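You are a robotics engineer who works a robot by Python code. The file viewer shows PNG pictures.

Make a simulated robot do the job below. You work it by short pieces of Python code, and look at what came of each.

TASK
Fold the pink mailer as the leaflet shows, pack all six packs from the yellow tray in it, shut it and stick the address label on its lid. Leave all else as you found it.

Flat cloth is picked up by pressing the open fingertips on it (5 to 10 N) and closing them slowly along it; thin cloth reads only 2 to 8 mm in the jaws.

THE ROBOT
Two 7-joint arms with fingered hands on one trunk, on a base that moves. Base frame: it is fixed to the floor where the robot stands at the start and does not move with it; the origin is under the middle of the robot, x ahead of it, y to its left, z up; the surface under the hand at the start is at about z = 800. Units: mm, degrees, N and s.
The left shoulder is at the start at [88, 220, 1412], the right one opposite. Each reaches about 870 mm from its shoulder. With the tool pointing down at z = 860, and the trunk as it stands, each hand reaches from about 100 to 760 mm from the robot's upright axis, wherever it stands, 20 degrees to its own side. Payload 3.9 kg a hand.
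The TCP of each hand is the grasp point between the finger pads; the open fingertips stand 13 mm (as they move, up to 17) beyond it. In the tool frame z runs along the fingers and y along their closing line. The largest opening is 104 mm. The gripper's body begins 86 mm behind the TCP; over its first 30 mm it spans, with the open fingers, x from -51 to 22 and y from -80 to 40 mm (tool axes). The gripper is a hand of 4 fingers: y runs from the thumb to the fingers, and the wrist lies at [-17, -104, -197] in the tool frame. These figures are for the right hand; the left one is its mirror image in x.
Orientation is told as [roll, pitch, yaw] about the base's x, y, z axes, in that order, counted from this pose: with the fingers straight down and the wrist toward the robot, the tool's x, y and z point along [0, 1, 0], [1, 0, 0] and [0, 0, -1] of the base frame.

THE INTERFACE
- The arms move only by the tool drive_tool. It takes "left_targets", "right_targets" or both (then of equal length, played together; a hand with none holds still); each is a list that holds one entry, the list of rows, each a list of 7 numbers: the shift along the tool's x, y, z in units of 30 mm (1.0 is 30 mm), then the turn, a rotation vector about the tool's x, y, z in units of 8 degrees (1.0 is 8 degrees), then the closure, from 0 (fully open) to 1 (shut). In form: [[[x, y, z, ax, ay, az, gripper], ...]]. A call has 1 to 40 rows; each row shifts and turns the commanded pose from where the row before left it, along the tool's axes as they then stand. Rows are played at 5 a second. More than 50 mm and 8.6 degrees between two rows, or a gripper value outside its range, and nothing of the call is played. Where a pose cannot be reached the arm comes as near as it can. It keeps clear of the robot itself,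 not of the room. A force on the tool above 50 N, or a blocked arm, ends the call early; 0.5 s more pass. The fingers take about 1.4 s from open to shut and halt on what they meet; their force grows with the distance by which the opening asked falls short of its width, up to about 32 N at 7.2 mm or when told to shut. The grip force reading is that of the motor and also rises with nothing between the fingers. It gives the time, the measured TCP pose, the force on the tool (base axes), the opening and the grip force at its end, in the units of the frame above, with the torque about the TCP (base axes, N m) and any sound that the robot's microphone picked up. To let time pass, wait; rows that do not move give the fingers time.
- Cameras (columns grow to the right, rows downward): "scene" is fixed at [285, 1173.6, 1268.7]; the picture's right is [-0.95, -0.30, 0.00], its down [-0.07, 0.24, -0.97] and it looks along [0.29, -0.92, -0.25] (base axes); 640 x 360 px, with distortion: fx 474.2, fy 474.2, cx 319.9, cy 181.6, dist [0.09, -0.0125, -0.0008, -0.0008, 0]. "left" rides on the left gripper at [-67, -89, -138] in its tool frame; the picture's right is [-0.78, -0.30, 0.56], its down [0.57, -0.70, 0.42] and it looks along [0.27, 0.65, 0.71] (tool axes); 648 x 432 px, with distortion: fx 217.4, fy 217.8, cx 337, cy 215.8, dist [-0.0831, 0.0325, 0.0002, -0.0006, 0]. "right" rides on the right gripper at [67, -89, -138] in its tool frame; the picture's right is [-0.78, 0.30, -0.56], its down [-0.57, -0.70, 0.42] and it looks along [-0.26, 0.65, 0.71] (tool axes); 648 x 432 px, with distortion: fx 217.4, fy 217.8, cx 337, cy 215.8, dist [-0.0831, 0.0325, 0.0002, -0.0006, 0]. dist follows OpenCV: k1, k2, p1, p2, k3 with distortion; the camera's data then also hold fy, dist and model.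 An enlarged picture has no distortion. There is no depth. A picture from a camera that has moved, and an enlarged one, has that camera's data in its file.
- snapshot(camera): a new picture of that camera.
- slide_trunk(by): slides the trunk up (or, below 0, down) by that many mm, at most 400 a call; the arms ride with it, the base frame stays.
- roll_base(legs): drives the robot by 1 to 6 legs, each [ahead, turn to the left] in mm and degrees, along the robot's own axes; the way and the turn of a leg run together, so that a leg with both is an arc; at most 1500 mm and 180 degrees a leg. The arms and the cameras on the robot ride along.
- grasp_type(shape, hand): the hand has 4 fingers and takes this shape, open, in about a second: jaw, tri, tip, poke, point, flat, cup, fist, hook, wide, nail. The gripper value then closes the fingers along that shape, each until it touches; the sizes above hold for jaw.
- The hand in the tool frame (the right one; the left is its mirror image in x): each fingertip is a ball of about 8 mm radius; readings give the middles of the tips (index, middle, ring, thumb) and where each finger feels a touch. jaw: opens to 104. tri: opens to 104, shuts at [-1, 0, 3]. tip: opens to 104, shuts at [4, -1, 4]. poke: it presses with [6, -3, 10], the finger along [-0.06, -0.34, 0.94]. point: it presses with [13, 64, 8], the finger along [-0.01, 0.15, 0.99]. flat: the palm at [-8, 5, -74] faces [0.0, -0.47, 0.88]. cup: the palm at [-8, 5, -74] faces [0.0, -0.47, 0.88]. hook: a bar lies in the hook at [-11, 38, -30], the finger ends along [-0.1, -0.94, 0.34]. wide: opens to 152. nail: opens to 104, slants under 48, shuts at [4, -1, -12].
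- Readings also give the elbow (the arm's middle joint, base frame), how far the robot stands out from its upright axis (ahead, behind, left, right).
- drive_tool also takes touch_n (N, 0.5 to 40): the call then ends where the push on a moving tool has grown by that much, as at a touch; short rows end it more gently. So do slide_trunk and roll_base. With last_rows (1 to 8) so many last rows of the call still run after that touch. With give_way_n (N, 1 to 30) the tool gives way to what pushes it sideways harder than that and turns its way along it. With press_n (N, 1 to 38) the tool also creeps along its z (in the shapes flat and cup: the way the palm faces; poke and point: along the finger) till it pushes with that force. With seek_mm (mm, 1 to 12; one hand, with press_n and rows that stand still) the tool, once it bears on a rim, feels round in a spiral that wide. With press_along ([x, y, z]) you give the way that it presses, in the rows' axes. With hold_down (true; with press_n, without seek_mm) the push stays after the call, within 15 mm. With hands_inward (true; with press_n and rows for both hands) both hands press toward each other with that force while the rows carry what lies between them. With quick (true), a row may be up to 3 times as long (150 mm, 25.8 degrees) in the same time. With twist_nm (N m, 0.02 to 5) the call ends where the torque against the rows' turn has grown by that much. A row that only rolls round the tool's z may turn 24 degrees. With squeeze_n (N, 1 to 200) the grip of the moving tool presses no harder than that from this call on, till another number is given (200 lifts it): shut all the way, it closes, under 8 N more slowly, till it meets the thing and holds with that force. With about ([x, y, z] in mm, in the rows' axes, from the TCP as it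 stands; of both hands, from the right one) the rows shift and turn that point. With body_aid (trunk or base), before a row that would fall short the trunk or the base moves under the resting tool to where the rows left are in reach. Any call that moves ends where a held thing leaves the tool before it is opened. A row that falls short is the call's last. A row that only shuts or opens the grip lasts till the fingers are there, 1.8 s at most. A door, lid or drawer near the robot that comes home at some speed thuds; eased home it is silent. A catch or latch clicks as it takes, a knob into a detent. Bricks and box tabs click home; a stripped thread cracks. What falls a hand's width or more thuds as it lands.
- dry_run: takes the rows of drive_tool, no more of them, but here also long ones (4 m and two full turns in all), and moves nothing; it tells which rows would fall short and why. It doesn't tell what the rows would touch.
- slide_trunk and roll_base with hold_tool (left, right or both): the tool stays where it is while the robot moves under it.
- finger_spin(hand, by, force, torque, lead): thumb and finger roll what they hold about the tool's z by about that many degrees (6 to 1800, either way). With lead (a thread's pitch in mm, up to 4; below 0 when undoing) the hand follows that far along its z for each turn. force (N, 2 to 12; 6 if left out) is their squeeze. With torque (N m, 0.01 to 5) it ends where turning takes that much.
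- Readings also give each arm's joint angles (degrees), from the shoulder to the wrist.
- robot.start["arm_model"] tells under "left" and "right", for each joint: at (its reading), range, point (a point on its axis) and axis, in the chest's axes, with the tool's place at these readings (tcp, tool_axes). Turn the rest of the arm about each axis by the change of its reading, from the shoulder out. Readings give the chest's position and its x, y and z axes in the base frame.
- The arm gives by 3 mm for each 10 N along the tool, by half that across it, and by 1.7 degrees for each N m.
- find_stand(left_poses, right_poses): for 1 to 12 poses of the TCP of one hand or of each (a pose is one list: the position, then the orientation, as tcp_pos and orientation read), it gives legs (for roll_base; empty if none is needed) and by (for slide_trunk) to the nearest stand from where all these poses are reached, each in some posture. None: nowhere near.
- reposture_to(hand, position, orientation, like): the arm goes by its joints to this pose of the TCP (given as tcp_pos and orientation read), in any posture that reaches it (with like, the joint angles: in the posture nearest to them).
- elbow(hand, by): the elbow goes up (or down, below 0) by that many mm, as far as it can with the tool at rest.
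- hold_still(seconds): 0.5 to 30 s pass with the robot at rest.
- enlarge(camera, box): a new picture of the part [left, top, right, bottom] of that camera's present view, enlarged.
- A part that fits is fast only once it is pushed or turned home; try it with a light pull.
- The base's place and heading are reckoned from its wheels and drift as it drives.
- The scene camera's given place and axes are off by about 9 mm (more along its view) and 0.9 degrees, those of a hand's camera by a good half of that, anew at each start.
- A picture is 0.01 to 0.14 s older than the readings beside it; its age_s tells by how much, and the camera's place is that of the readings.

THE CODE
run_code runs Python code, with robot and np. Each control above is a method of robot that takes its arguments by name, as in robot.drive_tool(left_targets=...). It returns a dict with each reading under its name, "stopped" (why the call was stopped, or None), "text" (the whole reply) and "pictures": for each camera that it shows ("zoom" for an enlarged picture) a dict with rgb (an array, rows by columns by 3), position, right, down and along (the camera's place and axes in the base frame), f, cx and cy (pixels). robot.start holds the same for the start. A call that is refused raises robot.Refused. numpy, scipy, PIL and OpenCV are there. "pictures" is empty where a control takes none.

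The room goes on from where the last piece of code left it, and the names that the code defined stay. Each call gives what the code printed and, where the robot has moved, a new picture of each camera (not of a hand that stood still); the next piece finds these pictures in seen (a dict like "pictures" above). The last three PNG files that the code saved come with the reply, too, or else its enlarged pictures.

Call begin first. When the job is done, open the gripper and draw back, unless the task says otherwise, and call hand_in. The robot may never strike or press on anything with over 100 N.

Request:
begin()

```text
The code runs in /workdir/runs/start0.
time: 0.0
left_tcp_pos: [603.9, -56.2, 1056.9]
left_orientation: [0.0, 0.0, 0.0]
left_ft_force: [0.0, 0.1, 0.0]
left_torque: [0.01, -0.02, 0.0]
left_width: 103.3
left_finger_force: 0.1
left_shape: jaw
left_fingertips: [[-12.5, 59.3, 3.1], [10.7, 59.8, 3.5], [35.3, 59.8, -0.3], [-0.3, -59.7, 0.5]]
left_joint angles: [61.5, 24.7, -61.0, 78.4, -148.1, 73.1, -115.2]
left_elbow: [348.5, 269.6, 1297.6]
right_tcp_pos: [428.5, -430.5, 1041.9]
right_orientation: [-0.1, 0.0, -0.1]
right_ft_force: [0.2, -0.2, 0.0]
right_torque: [-0.01, -0.02, -0.03]
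right_width: 103.6
right_finger_force: 0.1
right_shape: jaw
right_fingertips: [[12.0, 59.0, 2.8], [-10.6, 59.7, 3.8], [-35.1, 58.7, 0.4], [0.1, -60.2, 1.4]]
right_joint angles: [-26.7, 112.4, -26.2, 115.4, -13.7, -9.8, 118.3]
right_elbow: [91.4, -498.5, 1488.6]
trunk travel left (down, up): [-855.0, 85.0]
robot x, y, heading: [1.3, 1.3, 0.0]
stands out: [681.0, 235.0, 341.0, 564.0]
chest position: [0.2, -0.9, 1401.5]
chest axes: [[1.0, 0.0, -0.0002], [0.0, 1.0, 0.0002], [0.0002, -0.0002, 1.0]]
at 0 s; pictures: scene, right, left
```

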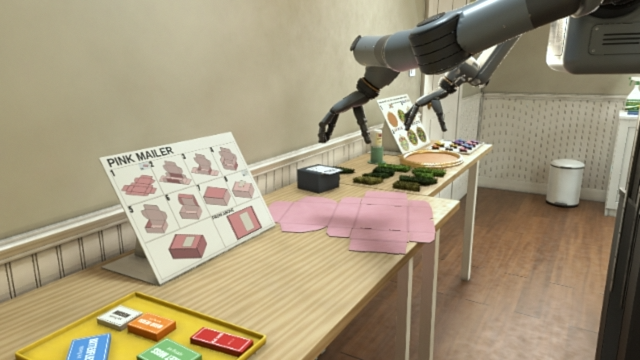

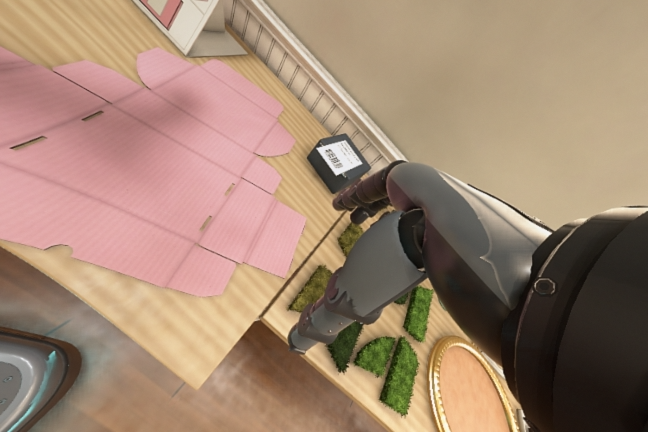

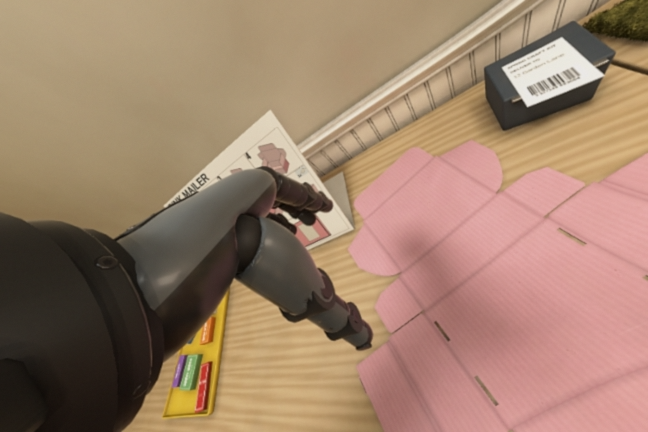

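```python
import numpy as np, cv2
from PIL import Image
print(robot.start.keys())
print(robot.start['arm_model'])
for k,p in robot.start['pictures'].items():
    print(k,{a:b for a,b in p.items() if a!='rgb'})
r=robot.enlarge(camera='scene',box=[90,120,290,290])
Image.fromarray(r['pictures']['zoom']['rgb']).save('z1.png')
print(r['pictures']['zoom']['rgb'].shape)
r=robot.enlarge(camera='scene',box=[40,270,280,360])
Image.fromarray(r['pictures']['zoom']['rgb']).save('z2.png')
r=robot.enlarge(camera='scene',box=[260,150,470,270])
Image.fromarray(r['pictures']['zoom']['rgb']).save('z3.png')
```

```text
dict_keys(['stopped', 'text', 'time', 'left_tcp_pos', 'left_orientation', 'left_ft_force', 'left_torque', 'left_width', 'left_finger_force', 'left_shape', 'left_fingertips', 'left_joint angles', 'left_elbow', 'right_tcp_pos', 'right_orientation', 'right_ft_force', 'right_torque', 'right_width', 'right_finger_force', 'right_shape', 'right_fingertips', 'right_joint angles', 'right_elbow', 'trunk travel left (down, up)', 'robot x, y, heading', 'stands out', 'chest position', 'chest axes', 'pictures', 'arm_model'])
{'left': {'at': [61.48, 24.75, -61.04, 78.45, -148.13, 73.1, -115.18], 'range': [[-66.0, 170.0], [-23.0, 147.0], [-147.0, 147.0], [2.0, 144.0], [-164.0, 164.0], [-115.0, 115.0], [-172.0, 172.0]], 'point': [[69.8, 153.8, 0.1], [87.8, 220.1, 10.3], [163.4, 243.1, -25.5], [349.6, 268.9, -106.3], [427.6, 187.8, -117.5], [499.0, -39.1, -148.0], [532.1, -39.1, -191.9]], 'axis': [[0.0, -0.9554, -0.2954], [0.4774, -0.2595, 0.8395], [-0.8711, -0.2655, 0.4133], [-0.3617, -0.2226, -0.9053], [-0.5001, 0.8659, -0.0131], [0.7226, 0.4256, 0.5447], [-0.602, 0.0001, 0.7985]], 'slides': [False, False, False, False, False, False, False], 'tcp': [603.5, -55.9, -344.5], 'tool_axes': [[0.0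, 1.0, -0.0002], [1.0, 0.0, 0.0002], [0.0002, -0.0002, -1.0]]}, 'right': {'at': [-26.71, 112.4, -26.17, 115.36, -13.7, -9.77, 118.3], 'range': [[-66.0, 170.0], [-23.0, 147.0], [-147.0, 147.0], [2.0, 144.0], [-164.0, 164.0], [-115.0, 115.0], [-172.0, 172.0]], 'point': [[69.8, -153.3, 0.1], [60.5, -222.2, 2.2], [64.1, -302.6, 34.5], [90.3, -498.5, 87.5], [156.8, -510.6, -3.2], [322.6, -446.6, -164.2], [355.7, -446.6, -208.1]], 'axis': [[0.0, -0.9553, 0.2957], [-0.8933, 0.1329, 0.4293], [0.0408, -0.9274, 0.372], [0.7957, 0.2553, 0.5493], [0.5287, 0.1499, -0.8355], [0.703, 0.4743, 0.53], [0.6018, 0.0005, -0.7987]], 'slides': [False, False, False, False, False, False, False], 'tcp': [427.0, -429.8, -360.7], 'tool_axes': [[-0.0006, 1.0, 0.0002], [1.0, 0.0006, 0.0], [0.0, 0.0002, -1.0]]}}
scene {'position': array([ 285. , 1173.6, 1268.7]), 'right': array([-0.9545, -0.2982,  0.    ]), 'down': array([-0.0749,  0.2396, -0.968 ]), 'along': array([ 0.2887, -0.9239, -0.251 ]), 'f': 474.2, 'cx': 319.9, 'cy': 181.6, 'fy': 474.2, 'dist': array([ 0.09  , -0.0125, -0.0008, -0.0008,  0.    ]), 'model': 'radial', 'age_s': 0.101}
right {'position': array([ 336.9, -363.7, 1179.8]), 'right': array([ 0.2972, -0.7753,  0.5574]), 'down': array([-0.6992, -0.5741, -0.4259]), 'along': array([ 0.6502, -0.2632, -0.7127]), 'f': 217.4, 'cx': 337.0, 'cy': 215.8, 'fy': 217.8, 'dist': array([-0.0831,  0.0325,  0.0002, -0.0006,  0.    ]), 'model': 'radial', 'age_s': 0.018}
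left {'position': array([ 514., -125., 1195.]), 'right': array([-0.2946, -0.7757, -0.5582]), 'down': array([-0.7022,  0.5719, -0.4242]), 'along': array([ 0.6482,  0.267 , -0.7132]), 'f': 217.4, 'cx': 337.0, 'cy': 215.8, 'fy': 217.8, 'dist': array([-0.0831,  0.0325,  0.0002, -0.0006,  0.    ]), 'model': 'radial', 'age_s': 0.053}
(358, 640, 3)
at 0 s; pictures: z1.png, z2.png, z3.png
```

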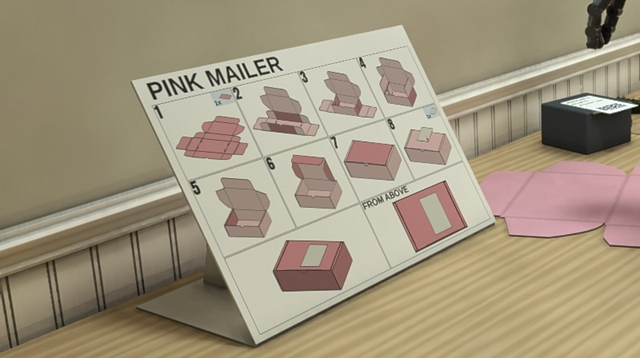

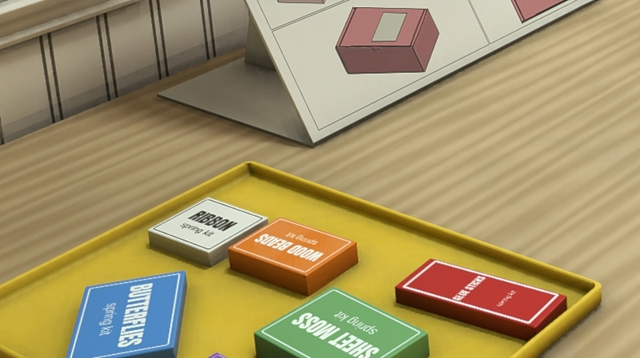

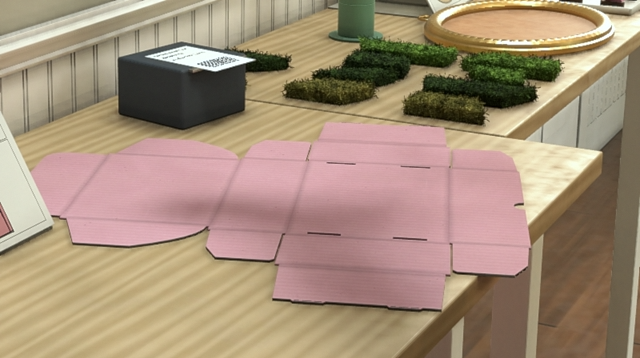

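```python
def zoom(cam,box,name):
    r=robot.enlarge(camera=cam,box=box)
    p=r['pictures']['zoom']
    Image.fromarray(p['rgb']).save(name)
    return p
zoom('scene',[105,155,205,211],'z1.png')
zoom('scene',[160,135,260,195],'z2.png')
zoom('scene',[130,175,270,265],'z3.png')
```

```text
at 0 s; pictures: z1.png, z2.png, z3.png
```

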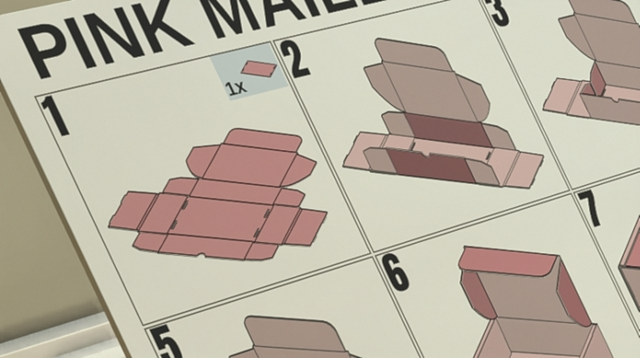

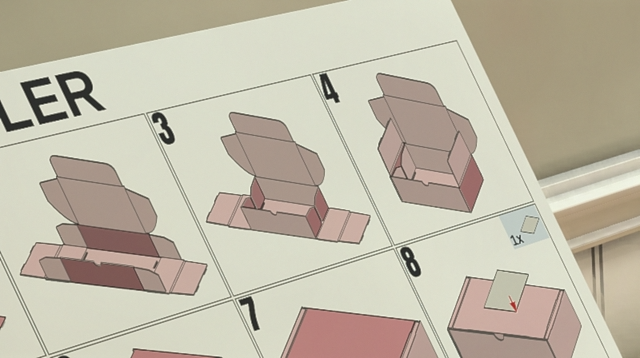

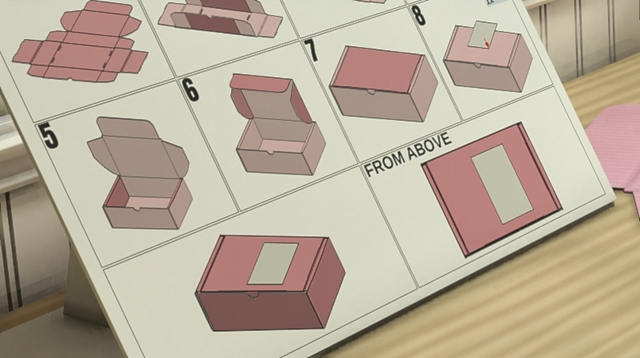

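```python
lib = r'''
import numpy as np, cv2
from PIL import Image
from scipy.spatial.transform import Rotation as Rot, Slerp
R0=np.array([[0,1,0],[1,0,0],[0,0,-1.]]).T
def ori2R(o): return Rot.from_euler('xyz',o,degrees=True).as_matrix()@R0
def R2ori(R): return Rot.from_matrix(R@R0.T).as_euler('xyz',degrees=True)
def unit(v):
    v=np.array(v,float); return v/np.linalg.norm(v)
def rot(axis,deg): return Rot.from_rotvec(unit(axis)*np.radians(deg)).as_matrix()
def KD(p):
    K=np.array([[p['f'],0,p['cx']],[0,p.get('fy',p['f']),p['cy']],[0,0,1.]])
    D=np.array(p.get('dist',np.zeros(5)),float)
    return K,D
def camR(p):
    M=np.array([p['right'],p['down'],p['along']],float)
    U,S_,Vt=np.linalg.svd(M); return U@Vt
def proj(p,X):
    X=np.atleast_2d(np.array(X,float)); K,D=KD(p)
    c=(X-np.array(p['position']))@camR(p).T
    x=c[:,0]/c[:,2]; y=c[:,1]/c[:,2]; r2=x*x+y*y
    k=1+D[0]*r2+D[1]*r2**2+D[4]*r2**3
    xd=x*k+2*D[2]*x*y+D[3]*(r2+2*x*x); yd=y*k+D[2]*(r2+2*y*y)+2*D[3]*x*y
    uv=np.stack([K[0,0]*xd+K[0,2],K[1,1]*yd+K[1,2]],1)
    uv[c[:,2]<=1]=-1e4
    return uv
def ray(p,uv):
    K,D=KD(p)
    n=cv2.undistortPointsIter(np.array(uv,float).reshape(-1,1,2),K,D,None,None,(cv2.TERM_CRITERIA_COUNT|cv2.TERM_CRITERIA_EPS,100,1e-9)).reshape(-1,2)
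    d=np.c_[n,np.ones(len(n))]@camR(p)
    return d/np.linalg.norm(d,axis=1)[:,None]
def onz(p,uv,z):
    d=ray(p,uv); o=np.array(p['position'])
    return o+d*((z-o[2])/d[:,2])[:,None]
def onplane(p,uv,pt,n):
    d=ray(p,uv); o=np.array(p['position']); n=np.array(n,float)
    return o+d*(((np.array(pt)-o)@n)/(d@n))[:,None]
def tri(obs):
    A=np.zeros((3,3)); b=np.zeros(3); L=[]
    for p,uv in obs:
        d=ray(p,uv)[0]; o=np.array(p['position']); M=np.eye(3)-np.outer(d,d); A+=M; b+=M@o; L.append((M,o))
    X=np.linalg.solve(A,b)
    return X,[round(float(np.linalg.norm(M@(X-o))),1) for M,o in L]
def ortho(p,x0,x1,y0,y1,z,s=1.5,grid=50,name=None):
    # up = +x, left = +y
    H=int((x1-x0)*s); W=int((y1-y0)*s)
    yy,xx=np.meshgrid(y1-(np.arange(W))/s,x1-(np.arange(H))/s)
    uv=proj(p,np.c_[xx.ravel(),yy.ravel(),np.full(H*W,z)]).astype(np.float32)
    im=cv2.remap(np.ascontiguousarray(p['rgb']),uv[:,0].reshape(H,W),uv[:,1].reshape(H,W),cv2.INTER_CUBIC)
    if grid:
        ov=im.copy()
        for x in np.arange(np.ceil(x0/grid)*grid,x1,grid):
            v=int(round((x1-x)*s)); cv2.line(ov,(0,v),(W,v),(0,0,255),1)
        for y in np.arange(np.ceil(y0/grid)*grid,y1,grid):
            u=int(round((y1-y)*s)); cv2.line(ov,(u,0),(u,H),(0,0,255),1)
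        im=cv2.addWeighted(ov,0.25,im,0.75,0)
        for x in np.arange(np.ceil(x0/grid)*grid,x1,grid):
            v=int(round((x1-x)*s)); cv2.putText(im,str(int(x)),(2,v-2),0,0.4,(0,0,200),1,cv2.LINE_AA)
        for y in np.arange(np.ceil(y0/grid)*grid,y1,grid):
            u=int(round((y1-y)*s)); cv2.putText(im,str(int(y)),(u+2,12),0,0.4,(0,0,200),1,cv2.LINE_AA)
    if name: Image.fromarray(im).save(name)
    return im
def save(im,name,scale=1):
    if isinstance(im,dict): im=im['rgb']
    if scale!=1: im=cv2.resize(im,None,fx=scale,fy=scale,interpolation=cv2.INTER_CUBIC)
    Image.fromarray(im).save(name)
'''
open('lib1.py','w').write(lib); exec(lib)
P0=robot.start['pictures']
ortho(P0['left'],300,1000,-500,800,800,s=0.8,grid=100,name='z1.png')
ortho(P0['right'],300,1000,-700,300,800,s=1,grid=100,name='z2.png')
ortho(P0['scene'],300,1000,-500,800,800,s=0.8,grid=100,name='z3.png');
```

```text
at 0 s; pictures: z1.png, z2.png, z3.png
```

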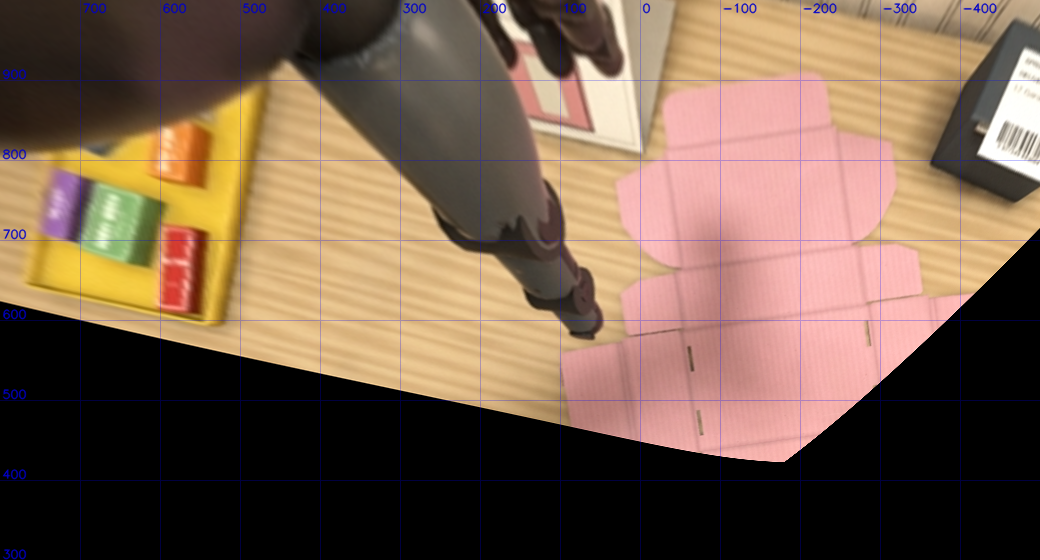

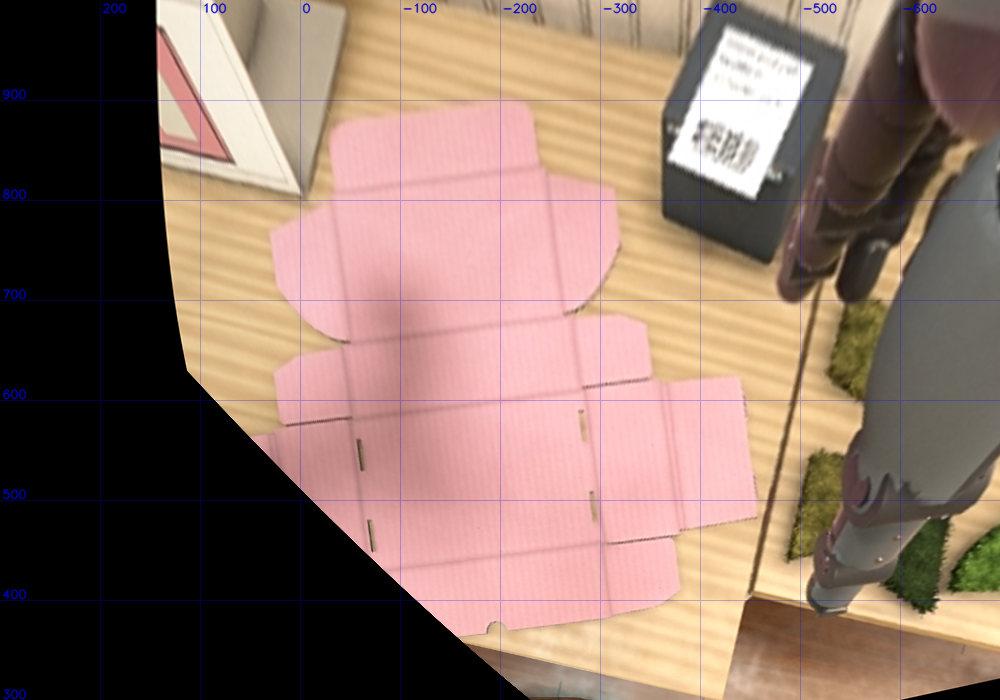

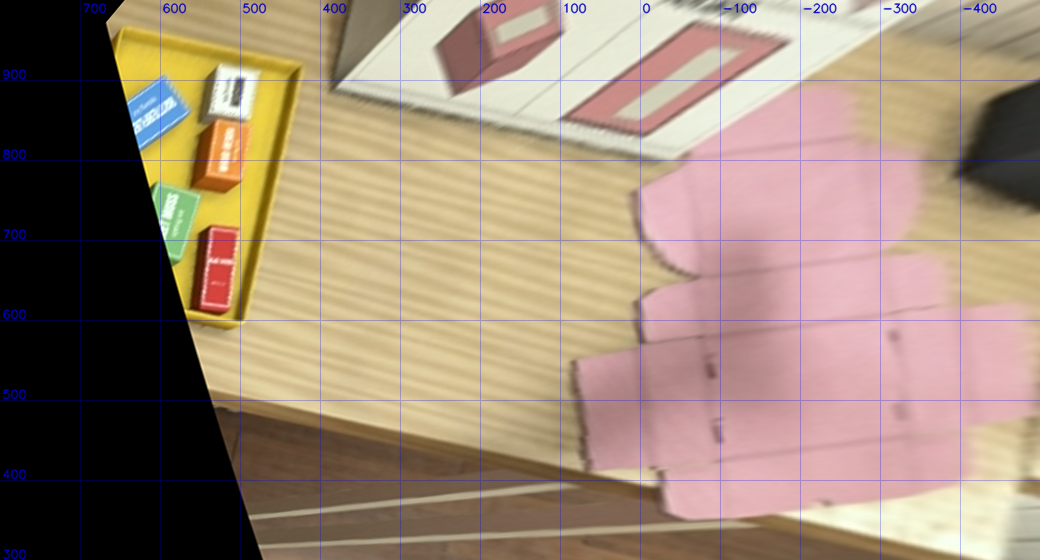

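```python
lib2 = r'''
ST=dict(robot.start)
def upd(r):
    global ST
    for k,v in r.items():
        if k not in('pictures',): ST[k]=v
    return r
def pose(h): return np.array(ST[h+'_tcp_pos'],float), ori2R(ST[h+'_orientation'])
GR={'left':0.0,'right':0.0}
def rep(r,hands=('left','right')):
    s='t=%.1f stop=%s'%(r['time'],r['stopped'])
    for h in hands:
        if h+'_tcp_pos' in r:
            s+='\n %s pos %s ori %s F %s T %s w %s ff %s'%(h[0].upper(),r[h+'_tcp_pos'],r[h+'_orientation'],r[h+'_ft_force'],r[h+'_torque'],r[h+'_width'],r[h+'_finger_force'])
    known=('time','left_','right_','trunk travel','robot x','stands out','chest ')
    for ln in r['text'].split('\n'):
        if ln.strip() and (not ln.startswith(known) or 'touch' in ln.split(':')[0]): s+='\n  * '+ln
    print(s)
def nsteps(p0,Ra,p1,Rb,v,w):
    a=np.degrees(np.linalg.norm(Rot.from_matrix(Ra.T@Rb).as_rotvec()))
    return max(1,int(np.ceil(np.linalg.norm(p1-p0)/v-1e-6)),int(np.ceil(a/w-1e-6)))
def interp(p0,Ra,p1,Rb,n,off=None):
    off=np.zeros(3) if off is None else np.array(off,float)
    rv=Rot.from_matrix(Ra.T@Rb).as_rotvec(); out=[]
    q0=p0+Ra@off; q1=p1+Rb@off
    for i in range(1,n+1):
        t=i/n; Rm=Ra@Rot.from_rotvec(rv*t).as_matrix()
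        out.append((q0+(q1-q0)*t-Rm@off,Rm))
    return out
def torows(p0,Ra,seq):
    rows=[]
    for p1,Rb,g in seq:
        d=Ra.T@(p1-p0)/30; a=np.degrees(Rot.from_matrix(Ra.T@Rb).as_rotvec())/8
        rows.append([*map(float,d),*map(float,a),float(g)]); p0,Ra=p1,Rb
    return rows
def expand(h,wps,v,w,off=None):
    p0,Ra=pose(h); g=GR[h]; segs=[]
    for wp in wps:
        p1=p0 if wp[0] is None else np.array(wp[0],float)
        Rb=Ra if len(wp)<2 or wp[1] is None else (np.array(wp[1]) if np.ndim(wp[1])==2 else ori2R(wp[1]))
        if len(wp)>2 and wp[2] is not None: g=wp[2]
        segs.append((p0,Ra,p1,Rb,g,nsteps(p0,Ra,p1,Rb,v,w))); p0,Ra=p1,Rb
    return segs
def plan(L=None,R=None,v=30,w=7,offL=None,offR=None):
    hs={h:expand(h,x,v,w) for h,x in (('left',L),('right',R)) if x}
    offs={'left':offL,'right':offR}
    n=max(len(s) for s in hs.values()); seq={h:[] for h in hs}
    for i in range(n):
        m=max(s[i][5] for s in hs.values() if i<len(s))
        for h,s in hs.items():
            if i<len(s): seq[h]+=[(p,Rm,s[i][4]) for p,Rm in interp(*s[i][:4],m,offs[h])]
            else: seq[h]+=[seq[h][-1]]*m
    return seq
def go(L=None,R=None,v=30,w=7,quiet=False,still=0,offL=None,offR=None,**kw):
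    seq=plan(L,R,v,w,offL,offR)
    for h in seq: seq[h]+=[seq[h][-1]]*still
    rows={h:torows(*pose(h),s) for h,s in seq.items()}
    N=len(next(iter(rows.values())))
    for i in range(0,N,40):
        r=upd(robot.drive_tool(**{h+'_targets':[x[i:i+40]] for h,x in rows.items()},**kw))
        for h,x in rows.items(): GR[h]=x[i:i+40][-1][6]
        if r['stopped']: break
    if not quiet:
        rep(r,list(seq))
        for h,s in seq.items():
            p,Rm=pose(h); e=np.linalg.norm(p-s[-1][0]); a=np.degrees(np.linalg.norm(Rot.from_matrix(Rm.T@s[-1][1]).as_rotvec()))
            if e>2.5 or a>1.5: print('  !! %s off by %.1f mm %.1f deg'%(h,e,a),np.round(p-s[-1][0],1))
    return r
def dry(L=None,R=None,v=45,w=8):
    hs={h:x for h,x in (('left',L),('right',R)) if x}
    rows={h:torows(*pose(h),[(s[2],s[3],s[4]) for s in expand(h,x,v,w)]) for h,x in hs.items()}
    r=robot.dry_run(**{h+'_targets':[x] for h,x in rows.items()})
    print(r['text']); return r
def shape(h,s):
    r=upd(robot.grasp_type(shape=s,hand=h)); GR[h]=0.0; return r
def snap(c): return robot.snapshot(camera=c)['pictures'][c]
def tips(h):
    p,Rm=pose(h); return p+np.array(ST[h+'_fingertips'])@Rm.T
'''
open('lib2.py','w').write(lib2); exec(lib2)
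zr1=zoom('right',[0,30,330,310],'z1.png')
zl1=zoom('left',[470,10,630,140],'z2.png')
zl2=zoom('left',[340,130,648,432],'z3.png')
print({a:b for a,b in zr1.items() if a!='rgb'},zr1['rgb'].shape)
```

```text
{'position': array([ 336.9, -363.7, 1179.8]), 'right': array([ 0.2972, -0.7753,  0.5574]), 'down': array([-0.6992, -0.5741, -0.4259]), 'along': array([ 0.6502, -0.2632, -0.7127]), 'f': 322.4, 'cx': 521.2, 'cy': 289.8, 'age_s': 0.018} (436, 648, 3)
at 0 s; pictures: z1.png, z2.png, z3.png
```

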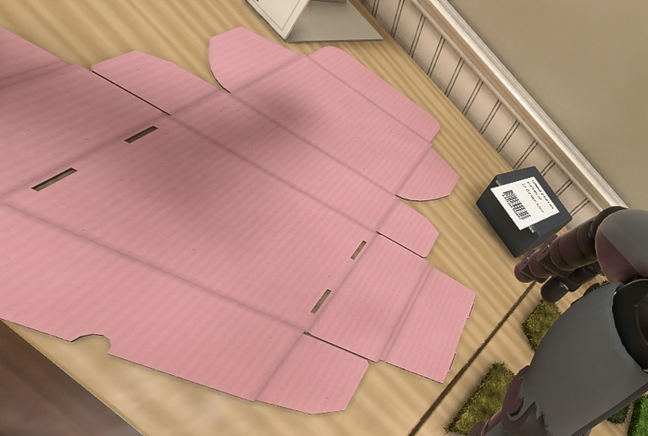

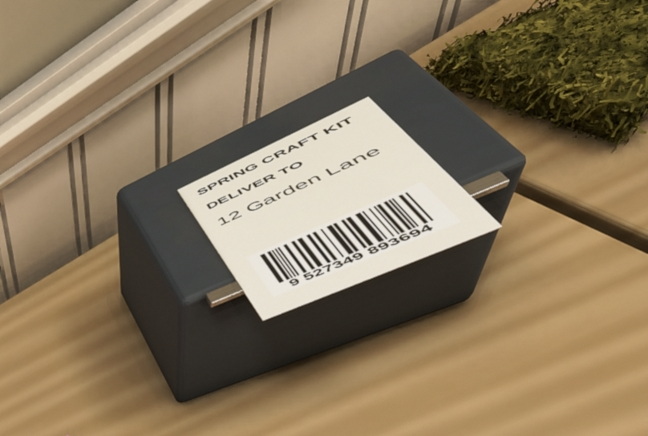

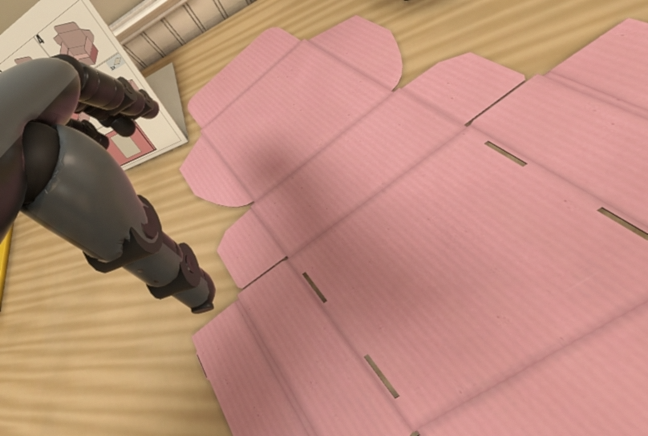

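```python
r=go(L=[([600,330,1060],[0,0,0])],v=35)
p=snap('left')
uv=proj(p,[[810,0,800],[890,380,800],[950,-30,1020],[1030,350,1020]]);print(uv)
```

```text
t=3.0 stop=None
 L pos [599.7, 329.7, 1061.8] ori [0.0, 0.0, 0.0] F [0.1, 1.1, -0.3] T [0.02, 0.01, -0.05] w 103.3 ff 0.0
  * left joints allow a turn about the tool's z of: [10.0, -160.0]
[[506.86206547 119.22133184]
 [344.17862329 204.15384335]
 [458.3252691  -31.69199179]
 [283.78397023 111.48103623]]
at 3 s; pictures: scene, left
```

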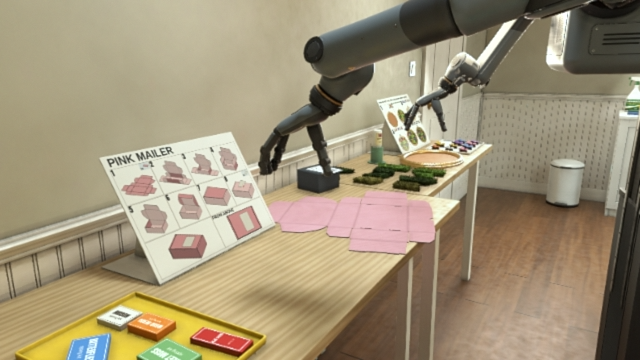

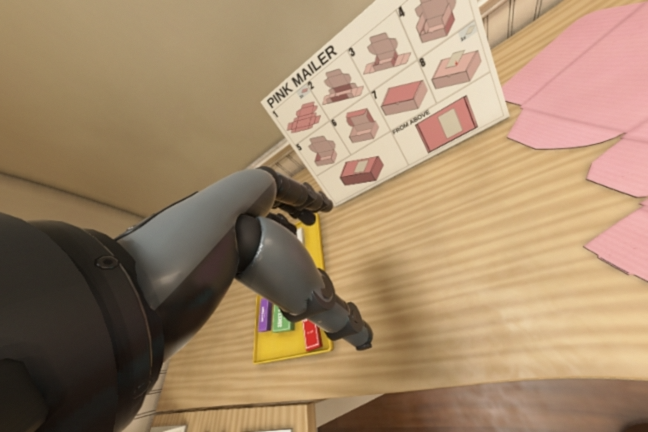

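```python
zoom('left',[270,50,390,170],'z1.png')
zoom('left',[360,0,490,100],'z2.png')
zoom('left',[330,70,500,190],'z3.png');
```

```text
at 3 s; pictures: z1.png, z2.png, z3.png
```

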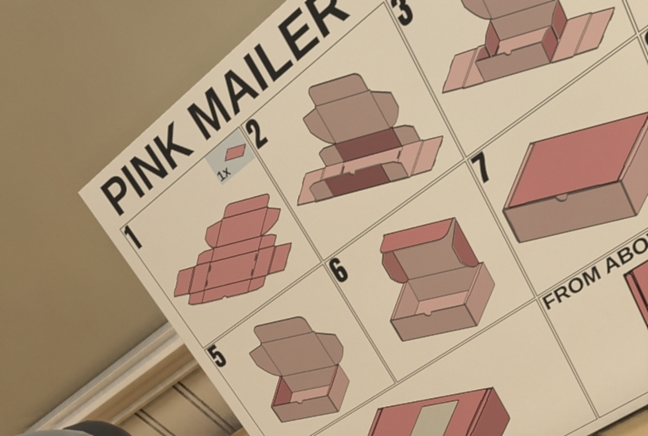

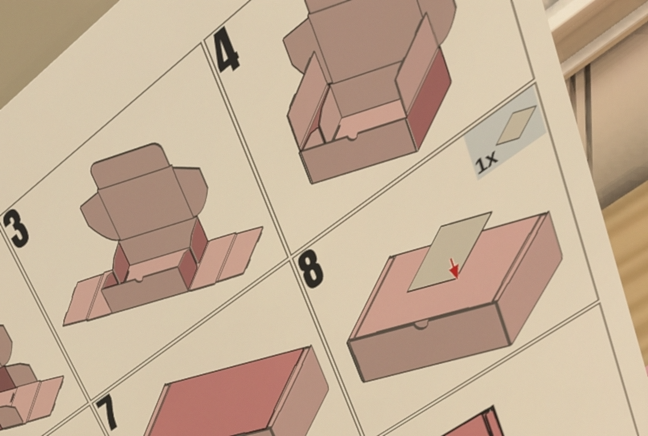

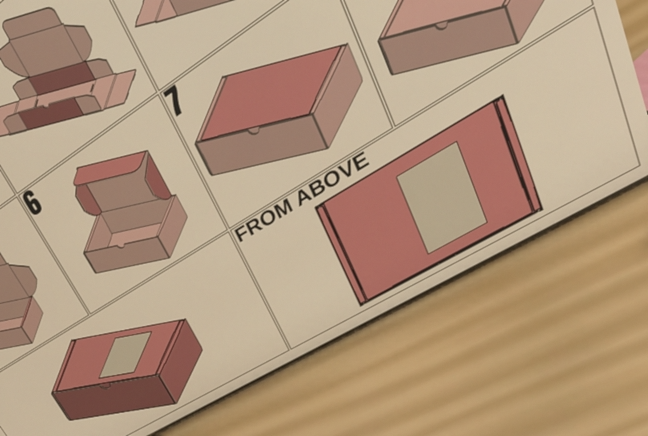

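```python
dry(L=[([520,680,1060],[0,0,35])])
r=go(L=[([520,680,1060],[0,0,35])],v=35)
pt1=snap('left')
ortho(pt1,500,1050,380,900,815,s=1.5,grid=50,name='z1.png');
```

```text
every row is in reach
left fingertips at the last pose, as now bent (base frame): [[576.0, 705.0, 1056.0], [563.0, 724.0, 1055.0], [549.0, 744.0, 1059.0], [471.0, 646.0, 1058.0]]
t=5.8 stop=None
 L pos [520.6, 678.1, 1057.8] ori [0.1, 0.1, 35.0] F [0.1, -0.3, -0.5] T [0.0, -0.01, 0.01] w 103.3 ff 0.1
  * left joints allow a turn about the tool's z of: [0.0, -90.0]
  !! left off by 3.0 mm 0.1 deg [ 0.6 -1.9 -2.2]
at 6 s; pictures: scene, left, z1.png
```

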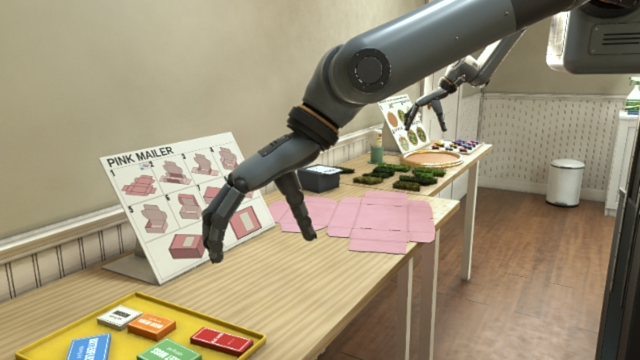

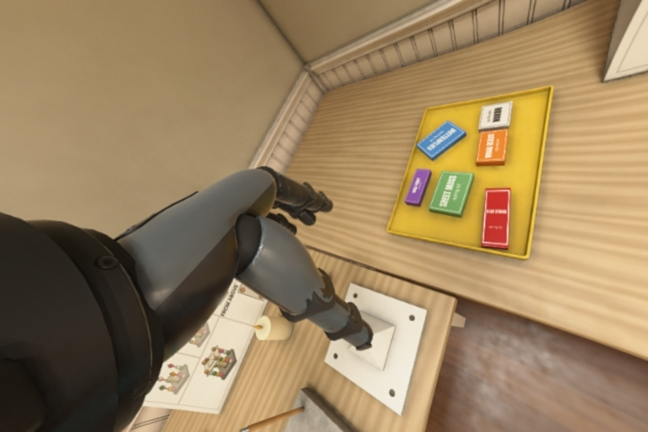

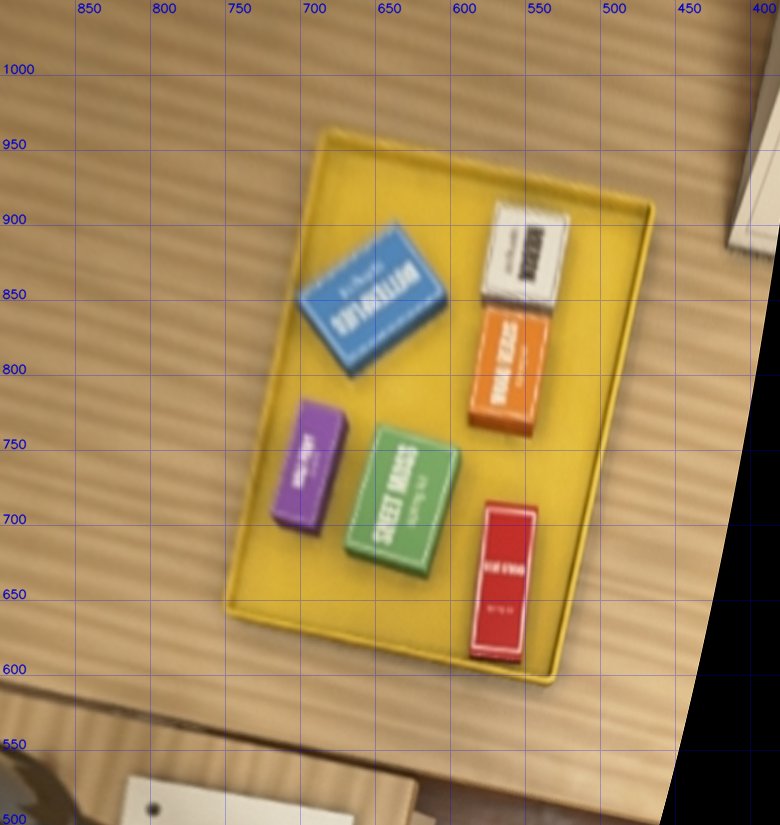

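```python
ztray=zoom('left',[380,80,560,265],'t1.png')
r=go(L=[([540,620,1080],[0,0,-10])],v=35)
ims=[];SH={}
for s,g in (('poke',0),('point',0),('flat',0),('hook',0),('tip',0.9),('nail',0.62)):
    r=shape('left',s)
    if g: r=go(L=[(None,None,g)],quiet=True,still=2)
    SH[s]=ST['left_fingertips']; print(s,g,ST['left_width'],ST['left_fingertips'])
    c=proj(robot.start['pictures']['scene'],pose('left')[0]+[-40,0,70])[0]
    p=robot.enlarge(camera='scene',box=[int(c[0]-100),int(c[1]-85),int(c[0]+100),int(c[1]+85)])['pictures']['zoom']
    ims.append(p['rgb'])
save(np.vstack([np.hstack(ims[:2]),np.hstack(ims[2:4]),np.hstack(ims[4:])]),'z1.png')
```

```text
t=6.5 stop=None
 L pos [521.4, 674.4, 1060.1] ori [0.6, -0.6, 32.6] F [0.4, 0.1, -0.2] T [0.01, 0.02, -0.01] w 103.5 ff 0.0
  * left hand out of reach, approached as far as the arm can: row 1 (row 1: joint 7 at its end (1 is at the shoulder); short by 5.0 mm and 4.0 degrees)
  * left joints allow a turn about the tool's z of: [0.0, -100.0]
  !! left off by 60.8 mm 42.6 deg [-18.6  54.4 -19.9]
poke 0 0.2 [[-6.0, -8.4, -0.4], [10.5, -3.2, -40.8], [30.7, -7.5, -48.9], [-17.7, 2.2, -34.6]]
point 0 95.9 [[-12.7, 63.8, -1.0], [10.6, -7.0, -52.7], [29.7, -12.3, -57.0], [-20.5, 32.4, -26.5]]
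flat 0 95.9 [[-16.1, 93.8, -21.3], [10.9, 98.3, -12.8], [37.5, 92.2, -19.0], [-43.2, 55.2, -45.3]]
hook 0 39.8 [[-10.1, 36.4, -14.1], [11.1, 38.4, -10.3], [33.4, 33.7, -14.2], [-49.1, 48.0, -41.8]]
tip 0.9 10.0 [[-8.6, 12.2, 3.5], [11.2, -3.9, -46.4], [29.4, -6.3, -54.0], [-0.2, -13.6, 2.1]]
nail 0.62 39.8 [[-9.6, 25.9, -12.1], [11.2, -3.9, -46.4], [29.4, -6.3, -54.0], [-0.9, -27.9, -13.7]]
at 17 s; pictures: scene, left, t1.png, z1.png
```

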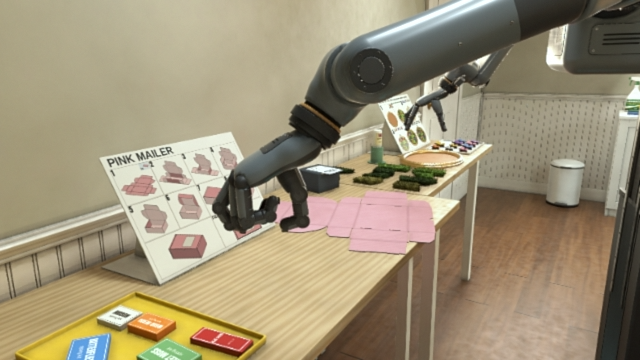

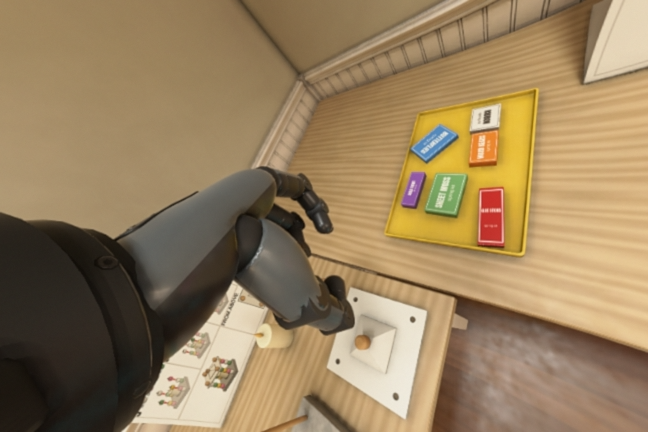

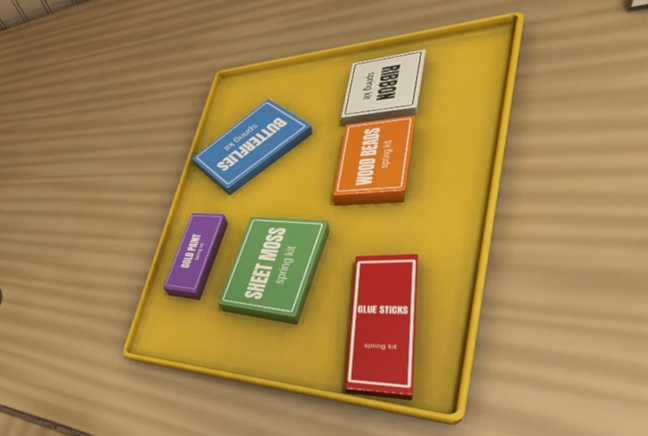

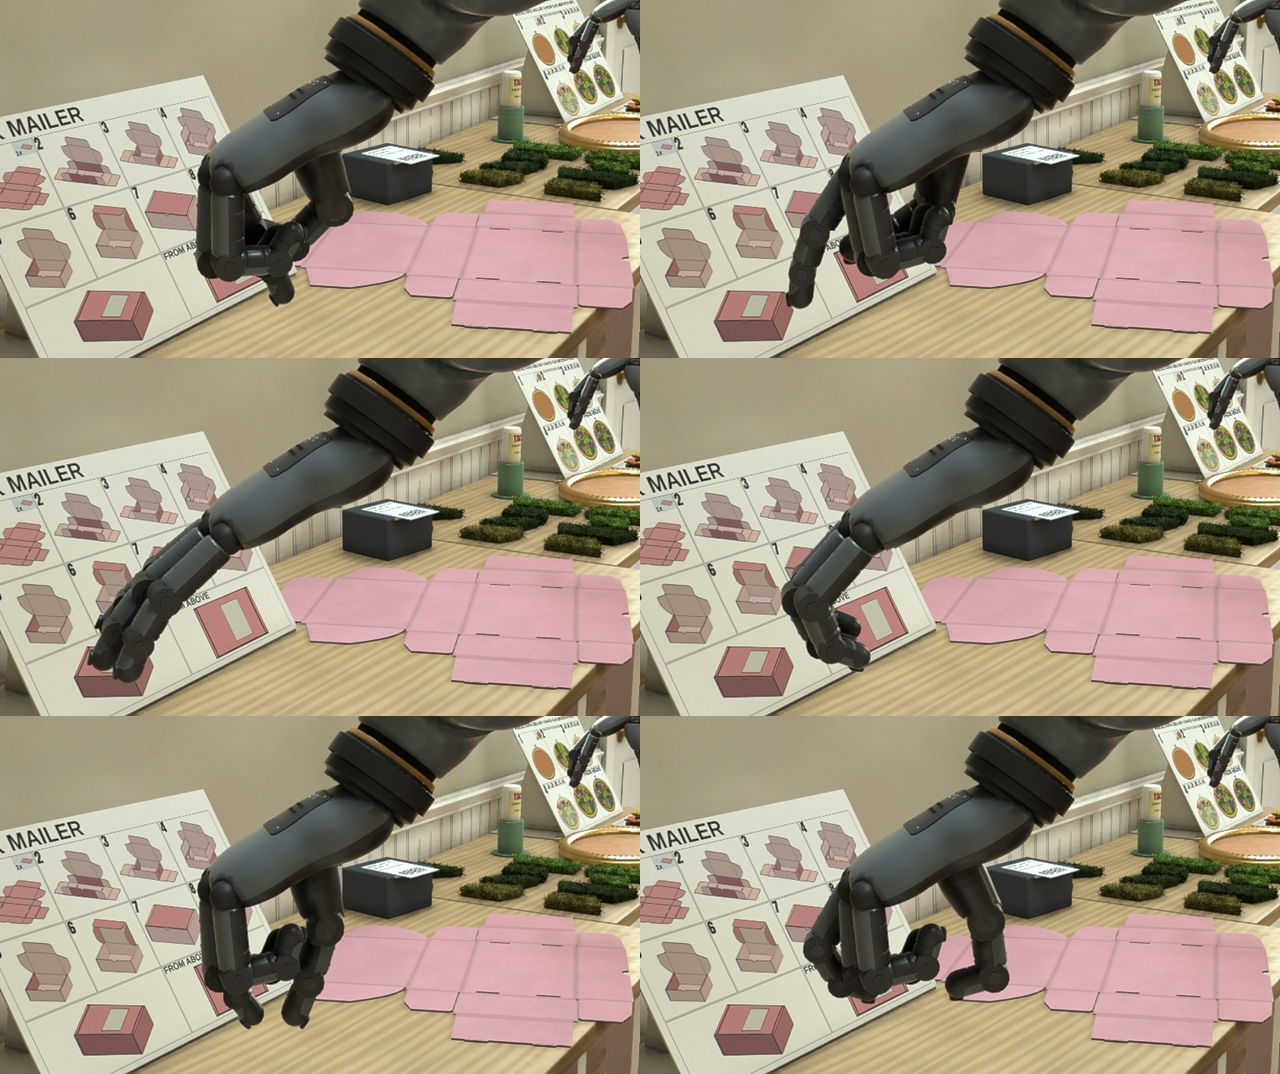

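```python
lib3 = r'''
from scipy.optimize import least_squares
AM=robot.start['arm_model']
def _rod(a,t):
    K=np.array([[0,-a[2],a[1]],[a[2],0,-a[0]],[-a[1],a[0],0]]); return np.eye(3)+np.sin(t)*K+(1-np.cos(t))*K@K
_M={h:dict(at=np.array(m['at']),rng=np.array(m['range']),pt=np.array(m['point']),ax=np.array([unit(a) for a in m['axis']]),tcp=np.array(m['tcp']),R=np.array(m['tool_axes']).T) for h,m in AM.items()}
def chest():
    return np.array(ST['chest position'],float),np.array(ST['chest axes'],float).T
def fk(h,q,ch=None,full=False):
    m=_M[h]; c,C=ch or chest(); Rm=C.copy(); t=c.copy(); pts=[]; axs=[]
    for i in range(7):
        pts.append(t+Rm@m['pt'][i]); axs.append(Rm@m['ax'][i])
        Ri=_rod(m['ax'][i],np.radians(q[i]-m['at'][i])); t=t+Rm@(m['pt'][i]-Ri@m['pt'][i]); Rm=Rm@Ri
    p=t+Rm@m['tcp']; Rt=Rm@m['R']
    return (p,Rt,np.array(pts),np.array(axs)) if full else (p,Rt)
def ik(h,p,Rt,q0,ch=None,iters=60,center=0.05):
    m=_M[h]; q=np.array(q0,float); lo,hi=m['rng'].T; mid=(lo+hi)/2; half=(hi-lo)/2
    for it in range(iters):
        pp,RR,pts,axs=fk(h,q,ch,True)
        e=np.r_[(np.array(p)-pp)/200,Rot.from_matrix(Rt@RR.T).as_rotvec()]
        J=np.vstack([np.cross(axs,pp-pts).T/200,axs.T])
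        Ji=J.T@np.linalg.inv(J@J.T+1e-3*np.eye(6))
        dq=Ji@e
        if it<iters-8: dq+=(np.eye(7)-np.linalg.pinv(J)@J)@(-center*((q-mid)/half)**5*6)
        s=np.abs(dq).max()
        if s>0.3: dq*=0.3/s
        q=np.clip(q+np.degrees(dq),lo,hi)
    pp,RR=fk(h,q,ch)
    return q,np.linalg.norm(pp-p),np.degrees(np.linalg.norm(Rot.from_matrix(Rt@RR.T).as_rotvec()))
def margin(h,q):
    lo,hi=_M[h]['rng'].T; return np.minimum(q-lo,hi-q).min()
def ikall(h,p,Rt,n=25,ch=None,show=True,seed=0):
    if np.ndim(Rt)==1: Rt=ori2R(Rt)
    rs=np.random.RandomState(seed); lo,hi=_M[h]['rng'].T; out=[]
    for i in range(n):
        q,e,a=ik(h,p,Rt,lo+(hi-lo)*(0.1+0.8*rs.rand(7)),ch)
        if e<2 and a<1 and all(np.abs(q-o).max()>25 for o in out): out.append(q)
    out.sort(key=lambda q:-margin(h,q))
    if show:
        for q in out: print('   ',np.round(q).astype(int),'margin %.0f'%margin(h,q),'elbow',np.round(fk(h,q,ch,True)[2][3]))
    return out
def qnow(h): return np.array(ST[h+'_joint angles'],float)
'''
open('lib3.py','w').write(lib3); exec(lib3)
for h in('left','right'):
    p,Rm=fk(h,qnow(h)); print(h,qnow(h),p,R2ori(Rm),ST[h+'_tcp_pos'],ST[h+'_orientation'])
import time; t=time.time()
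for yaw in(0,-45,-90):
    print('L yaw',yaw); ikall('left',[500,100,850],[0,0,yaw],n=15)
print(time.time()-t)
print(ST['chest position'],ST['stands out'])
```

```text
left [  14.    86.5  -35.9   58.   -85.9   32.2 -172. ] [ 520.13110324  675.32545693 1060.14583557] [ 0.47789823 -0.45093953 32.65317806] [521.2, 675.1, 1059.2] [0.6, -0.5, 32.6]
right [-27.  112.3 -25.9 115.3 -13.3  -9.8 117.8] [ 426.97396822 -430.56446544 1041.13285116] [-0.0464513   0.04954199  0.02207219] [428.6, -430.4, 1041.8] [-0.1, 0.0, -0.1]
L yaw 0
    [  8  25 -52  88 -12 -53  65] margin 48 elbow [ 132.  323. 1136.]
    [  66   37 -108   87 -159   48  -72] margin 5 elbow [ 341.  325. 1317.]
L yaw -45
    [ 21  41 -63  91  30 -30  16] margin 53 elbow [ 190.  387. 1192.]
    [  47   48 -100   86    2  -14   71] margin 47 elbow [ 273.  395. 1270.]
    [  3  17 -31  90  29 -48 -20] margin 40 elbow [ 114.  294. 1124.]
    [  65   44 -109   77 -133    7 -137] margin 31 elbow [ 330.  355. 1326.]
    [   6   19  -18   76 -134   46  136] margin 30 elbow [ 128.  309. 1131.]
    [  82   31 -133   88  164   19  -51] margin 0 elbow [ 371.  281. 1376.]
L yaw -90
    [ 34  38 -60  78  87 -48 -65] margin 61 elbow [ 249.  362. 1214.]
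    [ 50  40 -95  59 -39  36  77] margin 52 elbow [ 295.  357. 1261.]
    [ 19  21 -31  76  63 -67 -71] margin 44 elbow [ 196.  305. 1151.]
    [  82   22 -142   59 -149  -33 -125] margin 5 elbow [ 374.  241. 1358.]
2.773442268371582
[0.1, 0.0, 1402.3] [588.0, 235.0, 733.0, 564.0]
at 17 s; pictures: none, as the robot has not moved
```

```python
shape('left','jaw')
r=go(L=[([500,330,1130],[0,0,20])],v=35)
print(qnow('left'))
qs=ikall('left',[500,280,1100],[0,0,-30],n=15)
qs2=ikall('right',[500,-400,1050],[0,0,30],n=15)
```

```text
t=21.3 stop=None
 L pos [499.3, 330.5, 1134.0] ori [-0.5, 0.1, 20.1] F [-0.2, 1.4, 0.0] T [0.0, 0.01, 0.02] w 95.6 ff 0.1
  * left joints allow a turn about the tool's z of: [30.0, -310.0]
  !! left off by 4.1 mm 0.5 deg [-0.7  0.5  4. ]
[  22.4   95.2  -30.9  118.6 -122.7   58.9 -114.5]
    [ -2  50  -5 126  52 -70   1] margin 18 elbow [  90.  444. 1215.]
    [   0   39   10  108 -123   77  155] margin 17 elbow [ 101.  411. 1182.]
    [ 17  92 -40 128  62 -35  24] margin 16 elbow [ 125.  510. 1405.]
    [ 70  97 -97 109 -76  21 166] margin 6 elbow [ 162.  496. 1469.]
    [ 110  -18  135  110  -52  -80 -109] margin 5 elbow [ 329.   51. 1447.]
    [110 -22 147 126 140  83  53] margin 0 elbow [ 320.   38. 1432.]
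    [ 47  99 -89  98 -29  18 110] margin 46 elbow [ 139. -504. 1446.]
    [ -6  45   8 110  62 -69 -23] margin 34 elbow [  71. -432. 1200.]
    [ 19  97 -48 113  92 -23 -10] margin 31 elbow [ 118. -509. 1428.]
    [  79   -9  110   96  -36  -94 -106] margin 14 elbow [ 355. -138. 1328.]
    [ 73 -13 118 108 151  98  60] margin 10 elbow [ 337. -129. 1293.]
    [-64 138  12 106  69  15  35] margin 2 elbow [ 203. -441. 1525.]
at 21 s; pictures: scene, left
```

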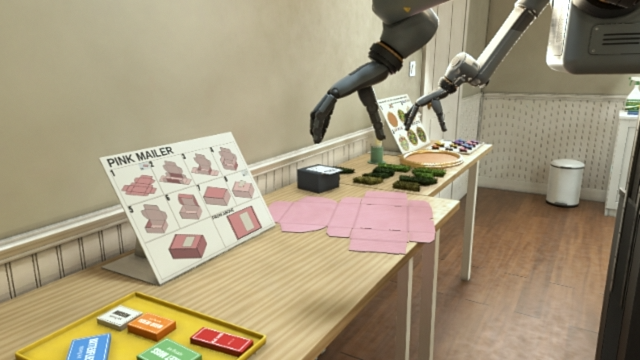

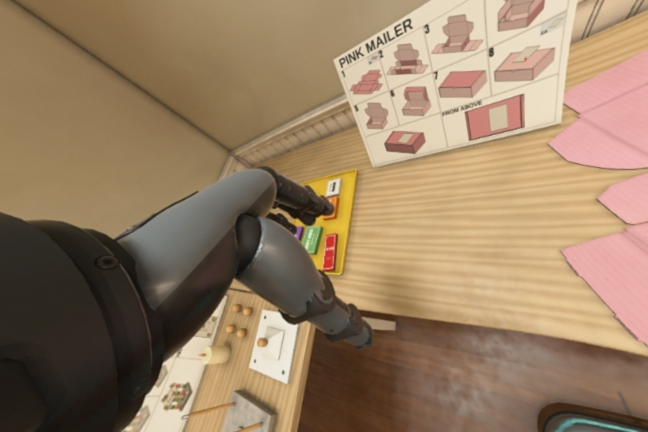

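```python
qs=ikall('left',[480,230,1080],[0,0,-20],n=15)
qt,e,a=ik('left',[480,230,1080],ori2R([0,0,-20]),[20,70,-45,120,25,-35,50],center=0.02);print(qt,e,a)
q0=qnow('left')
for t in np.linspace(0,1,9): print(np.round(fk('left',q0+(qt-q0)*t)[0]))
r=upd(robot.reposture_to(hand='left',position=[480,230,1080],orientation=[0,0,-20],like=list(map(float,qt))));rep(r);print(qnow('left'))
```

```text
[  65   92  -87  119 -117   30 -141] margin 25 elbow [ 183.  492. 1454.]
    [ -5  36 -12 131  29 -76  12] margin 13 elbow [  74.  387. 1162.]
    [ 11  81 -40 133  36 -47  47] margin 11 elbow [ 125.  504. 1345.]
    [  -4   19   11  120 -145   83  161] margin 11 elbow [  79.  325. 1130.]
    [ -59  144   32  112 -117   12 -117] margin 3 elbow [ 224.  411. 1549.]
[ 15.03444019  83.69342193 -44.30105035 133.46213798  35.45971329
 -45.03955766  50.45140358] 3.06111178766429e-13 1.7347574476583107e-14
[ 499.  331. 1134.]
[ 482.  215. 1149.]
[ 483.  138. 1204.]
[ 506.  112. 1263.]
[ 542.  130. 1293.]
[ 570.  169. 1277.]
[ 574.  208. 1223.]
[ 543.  229. 1149.]
[ 480.  230. 1080.]
t=27.1 stop=None
 L pos [479.3, 229.1, 1079.7] ori [-0.1, -0.1, -20.0] F [-0.7, -0.5, -0.8] T [0.0, 0.02, -0.02] w 95.7 ff 0.0
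 R pos [428.5, -430.7, 1041.7] ori [-0.1, 0.0, -0.1] F [0.3, -0.7, -1.1] T [-0.02, 0.02, -0.04] w 103.6 ff 0.1
[ 13.1  82.6 -42.1 133.3  36.  -45.8  49.2]
at 27 s; pictures: scene, left
```

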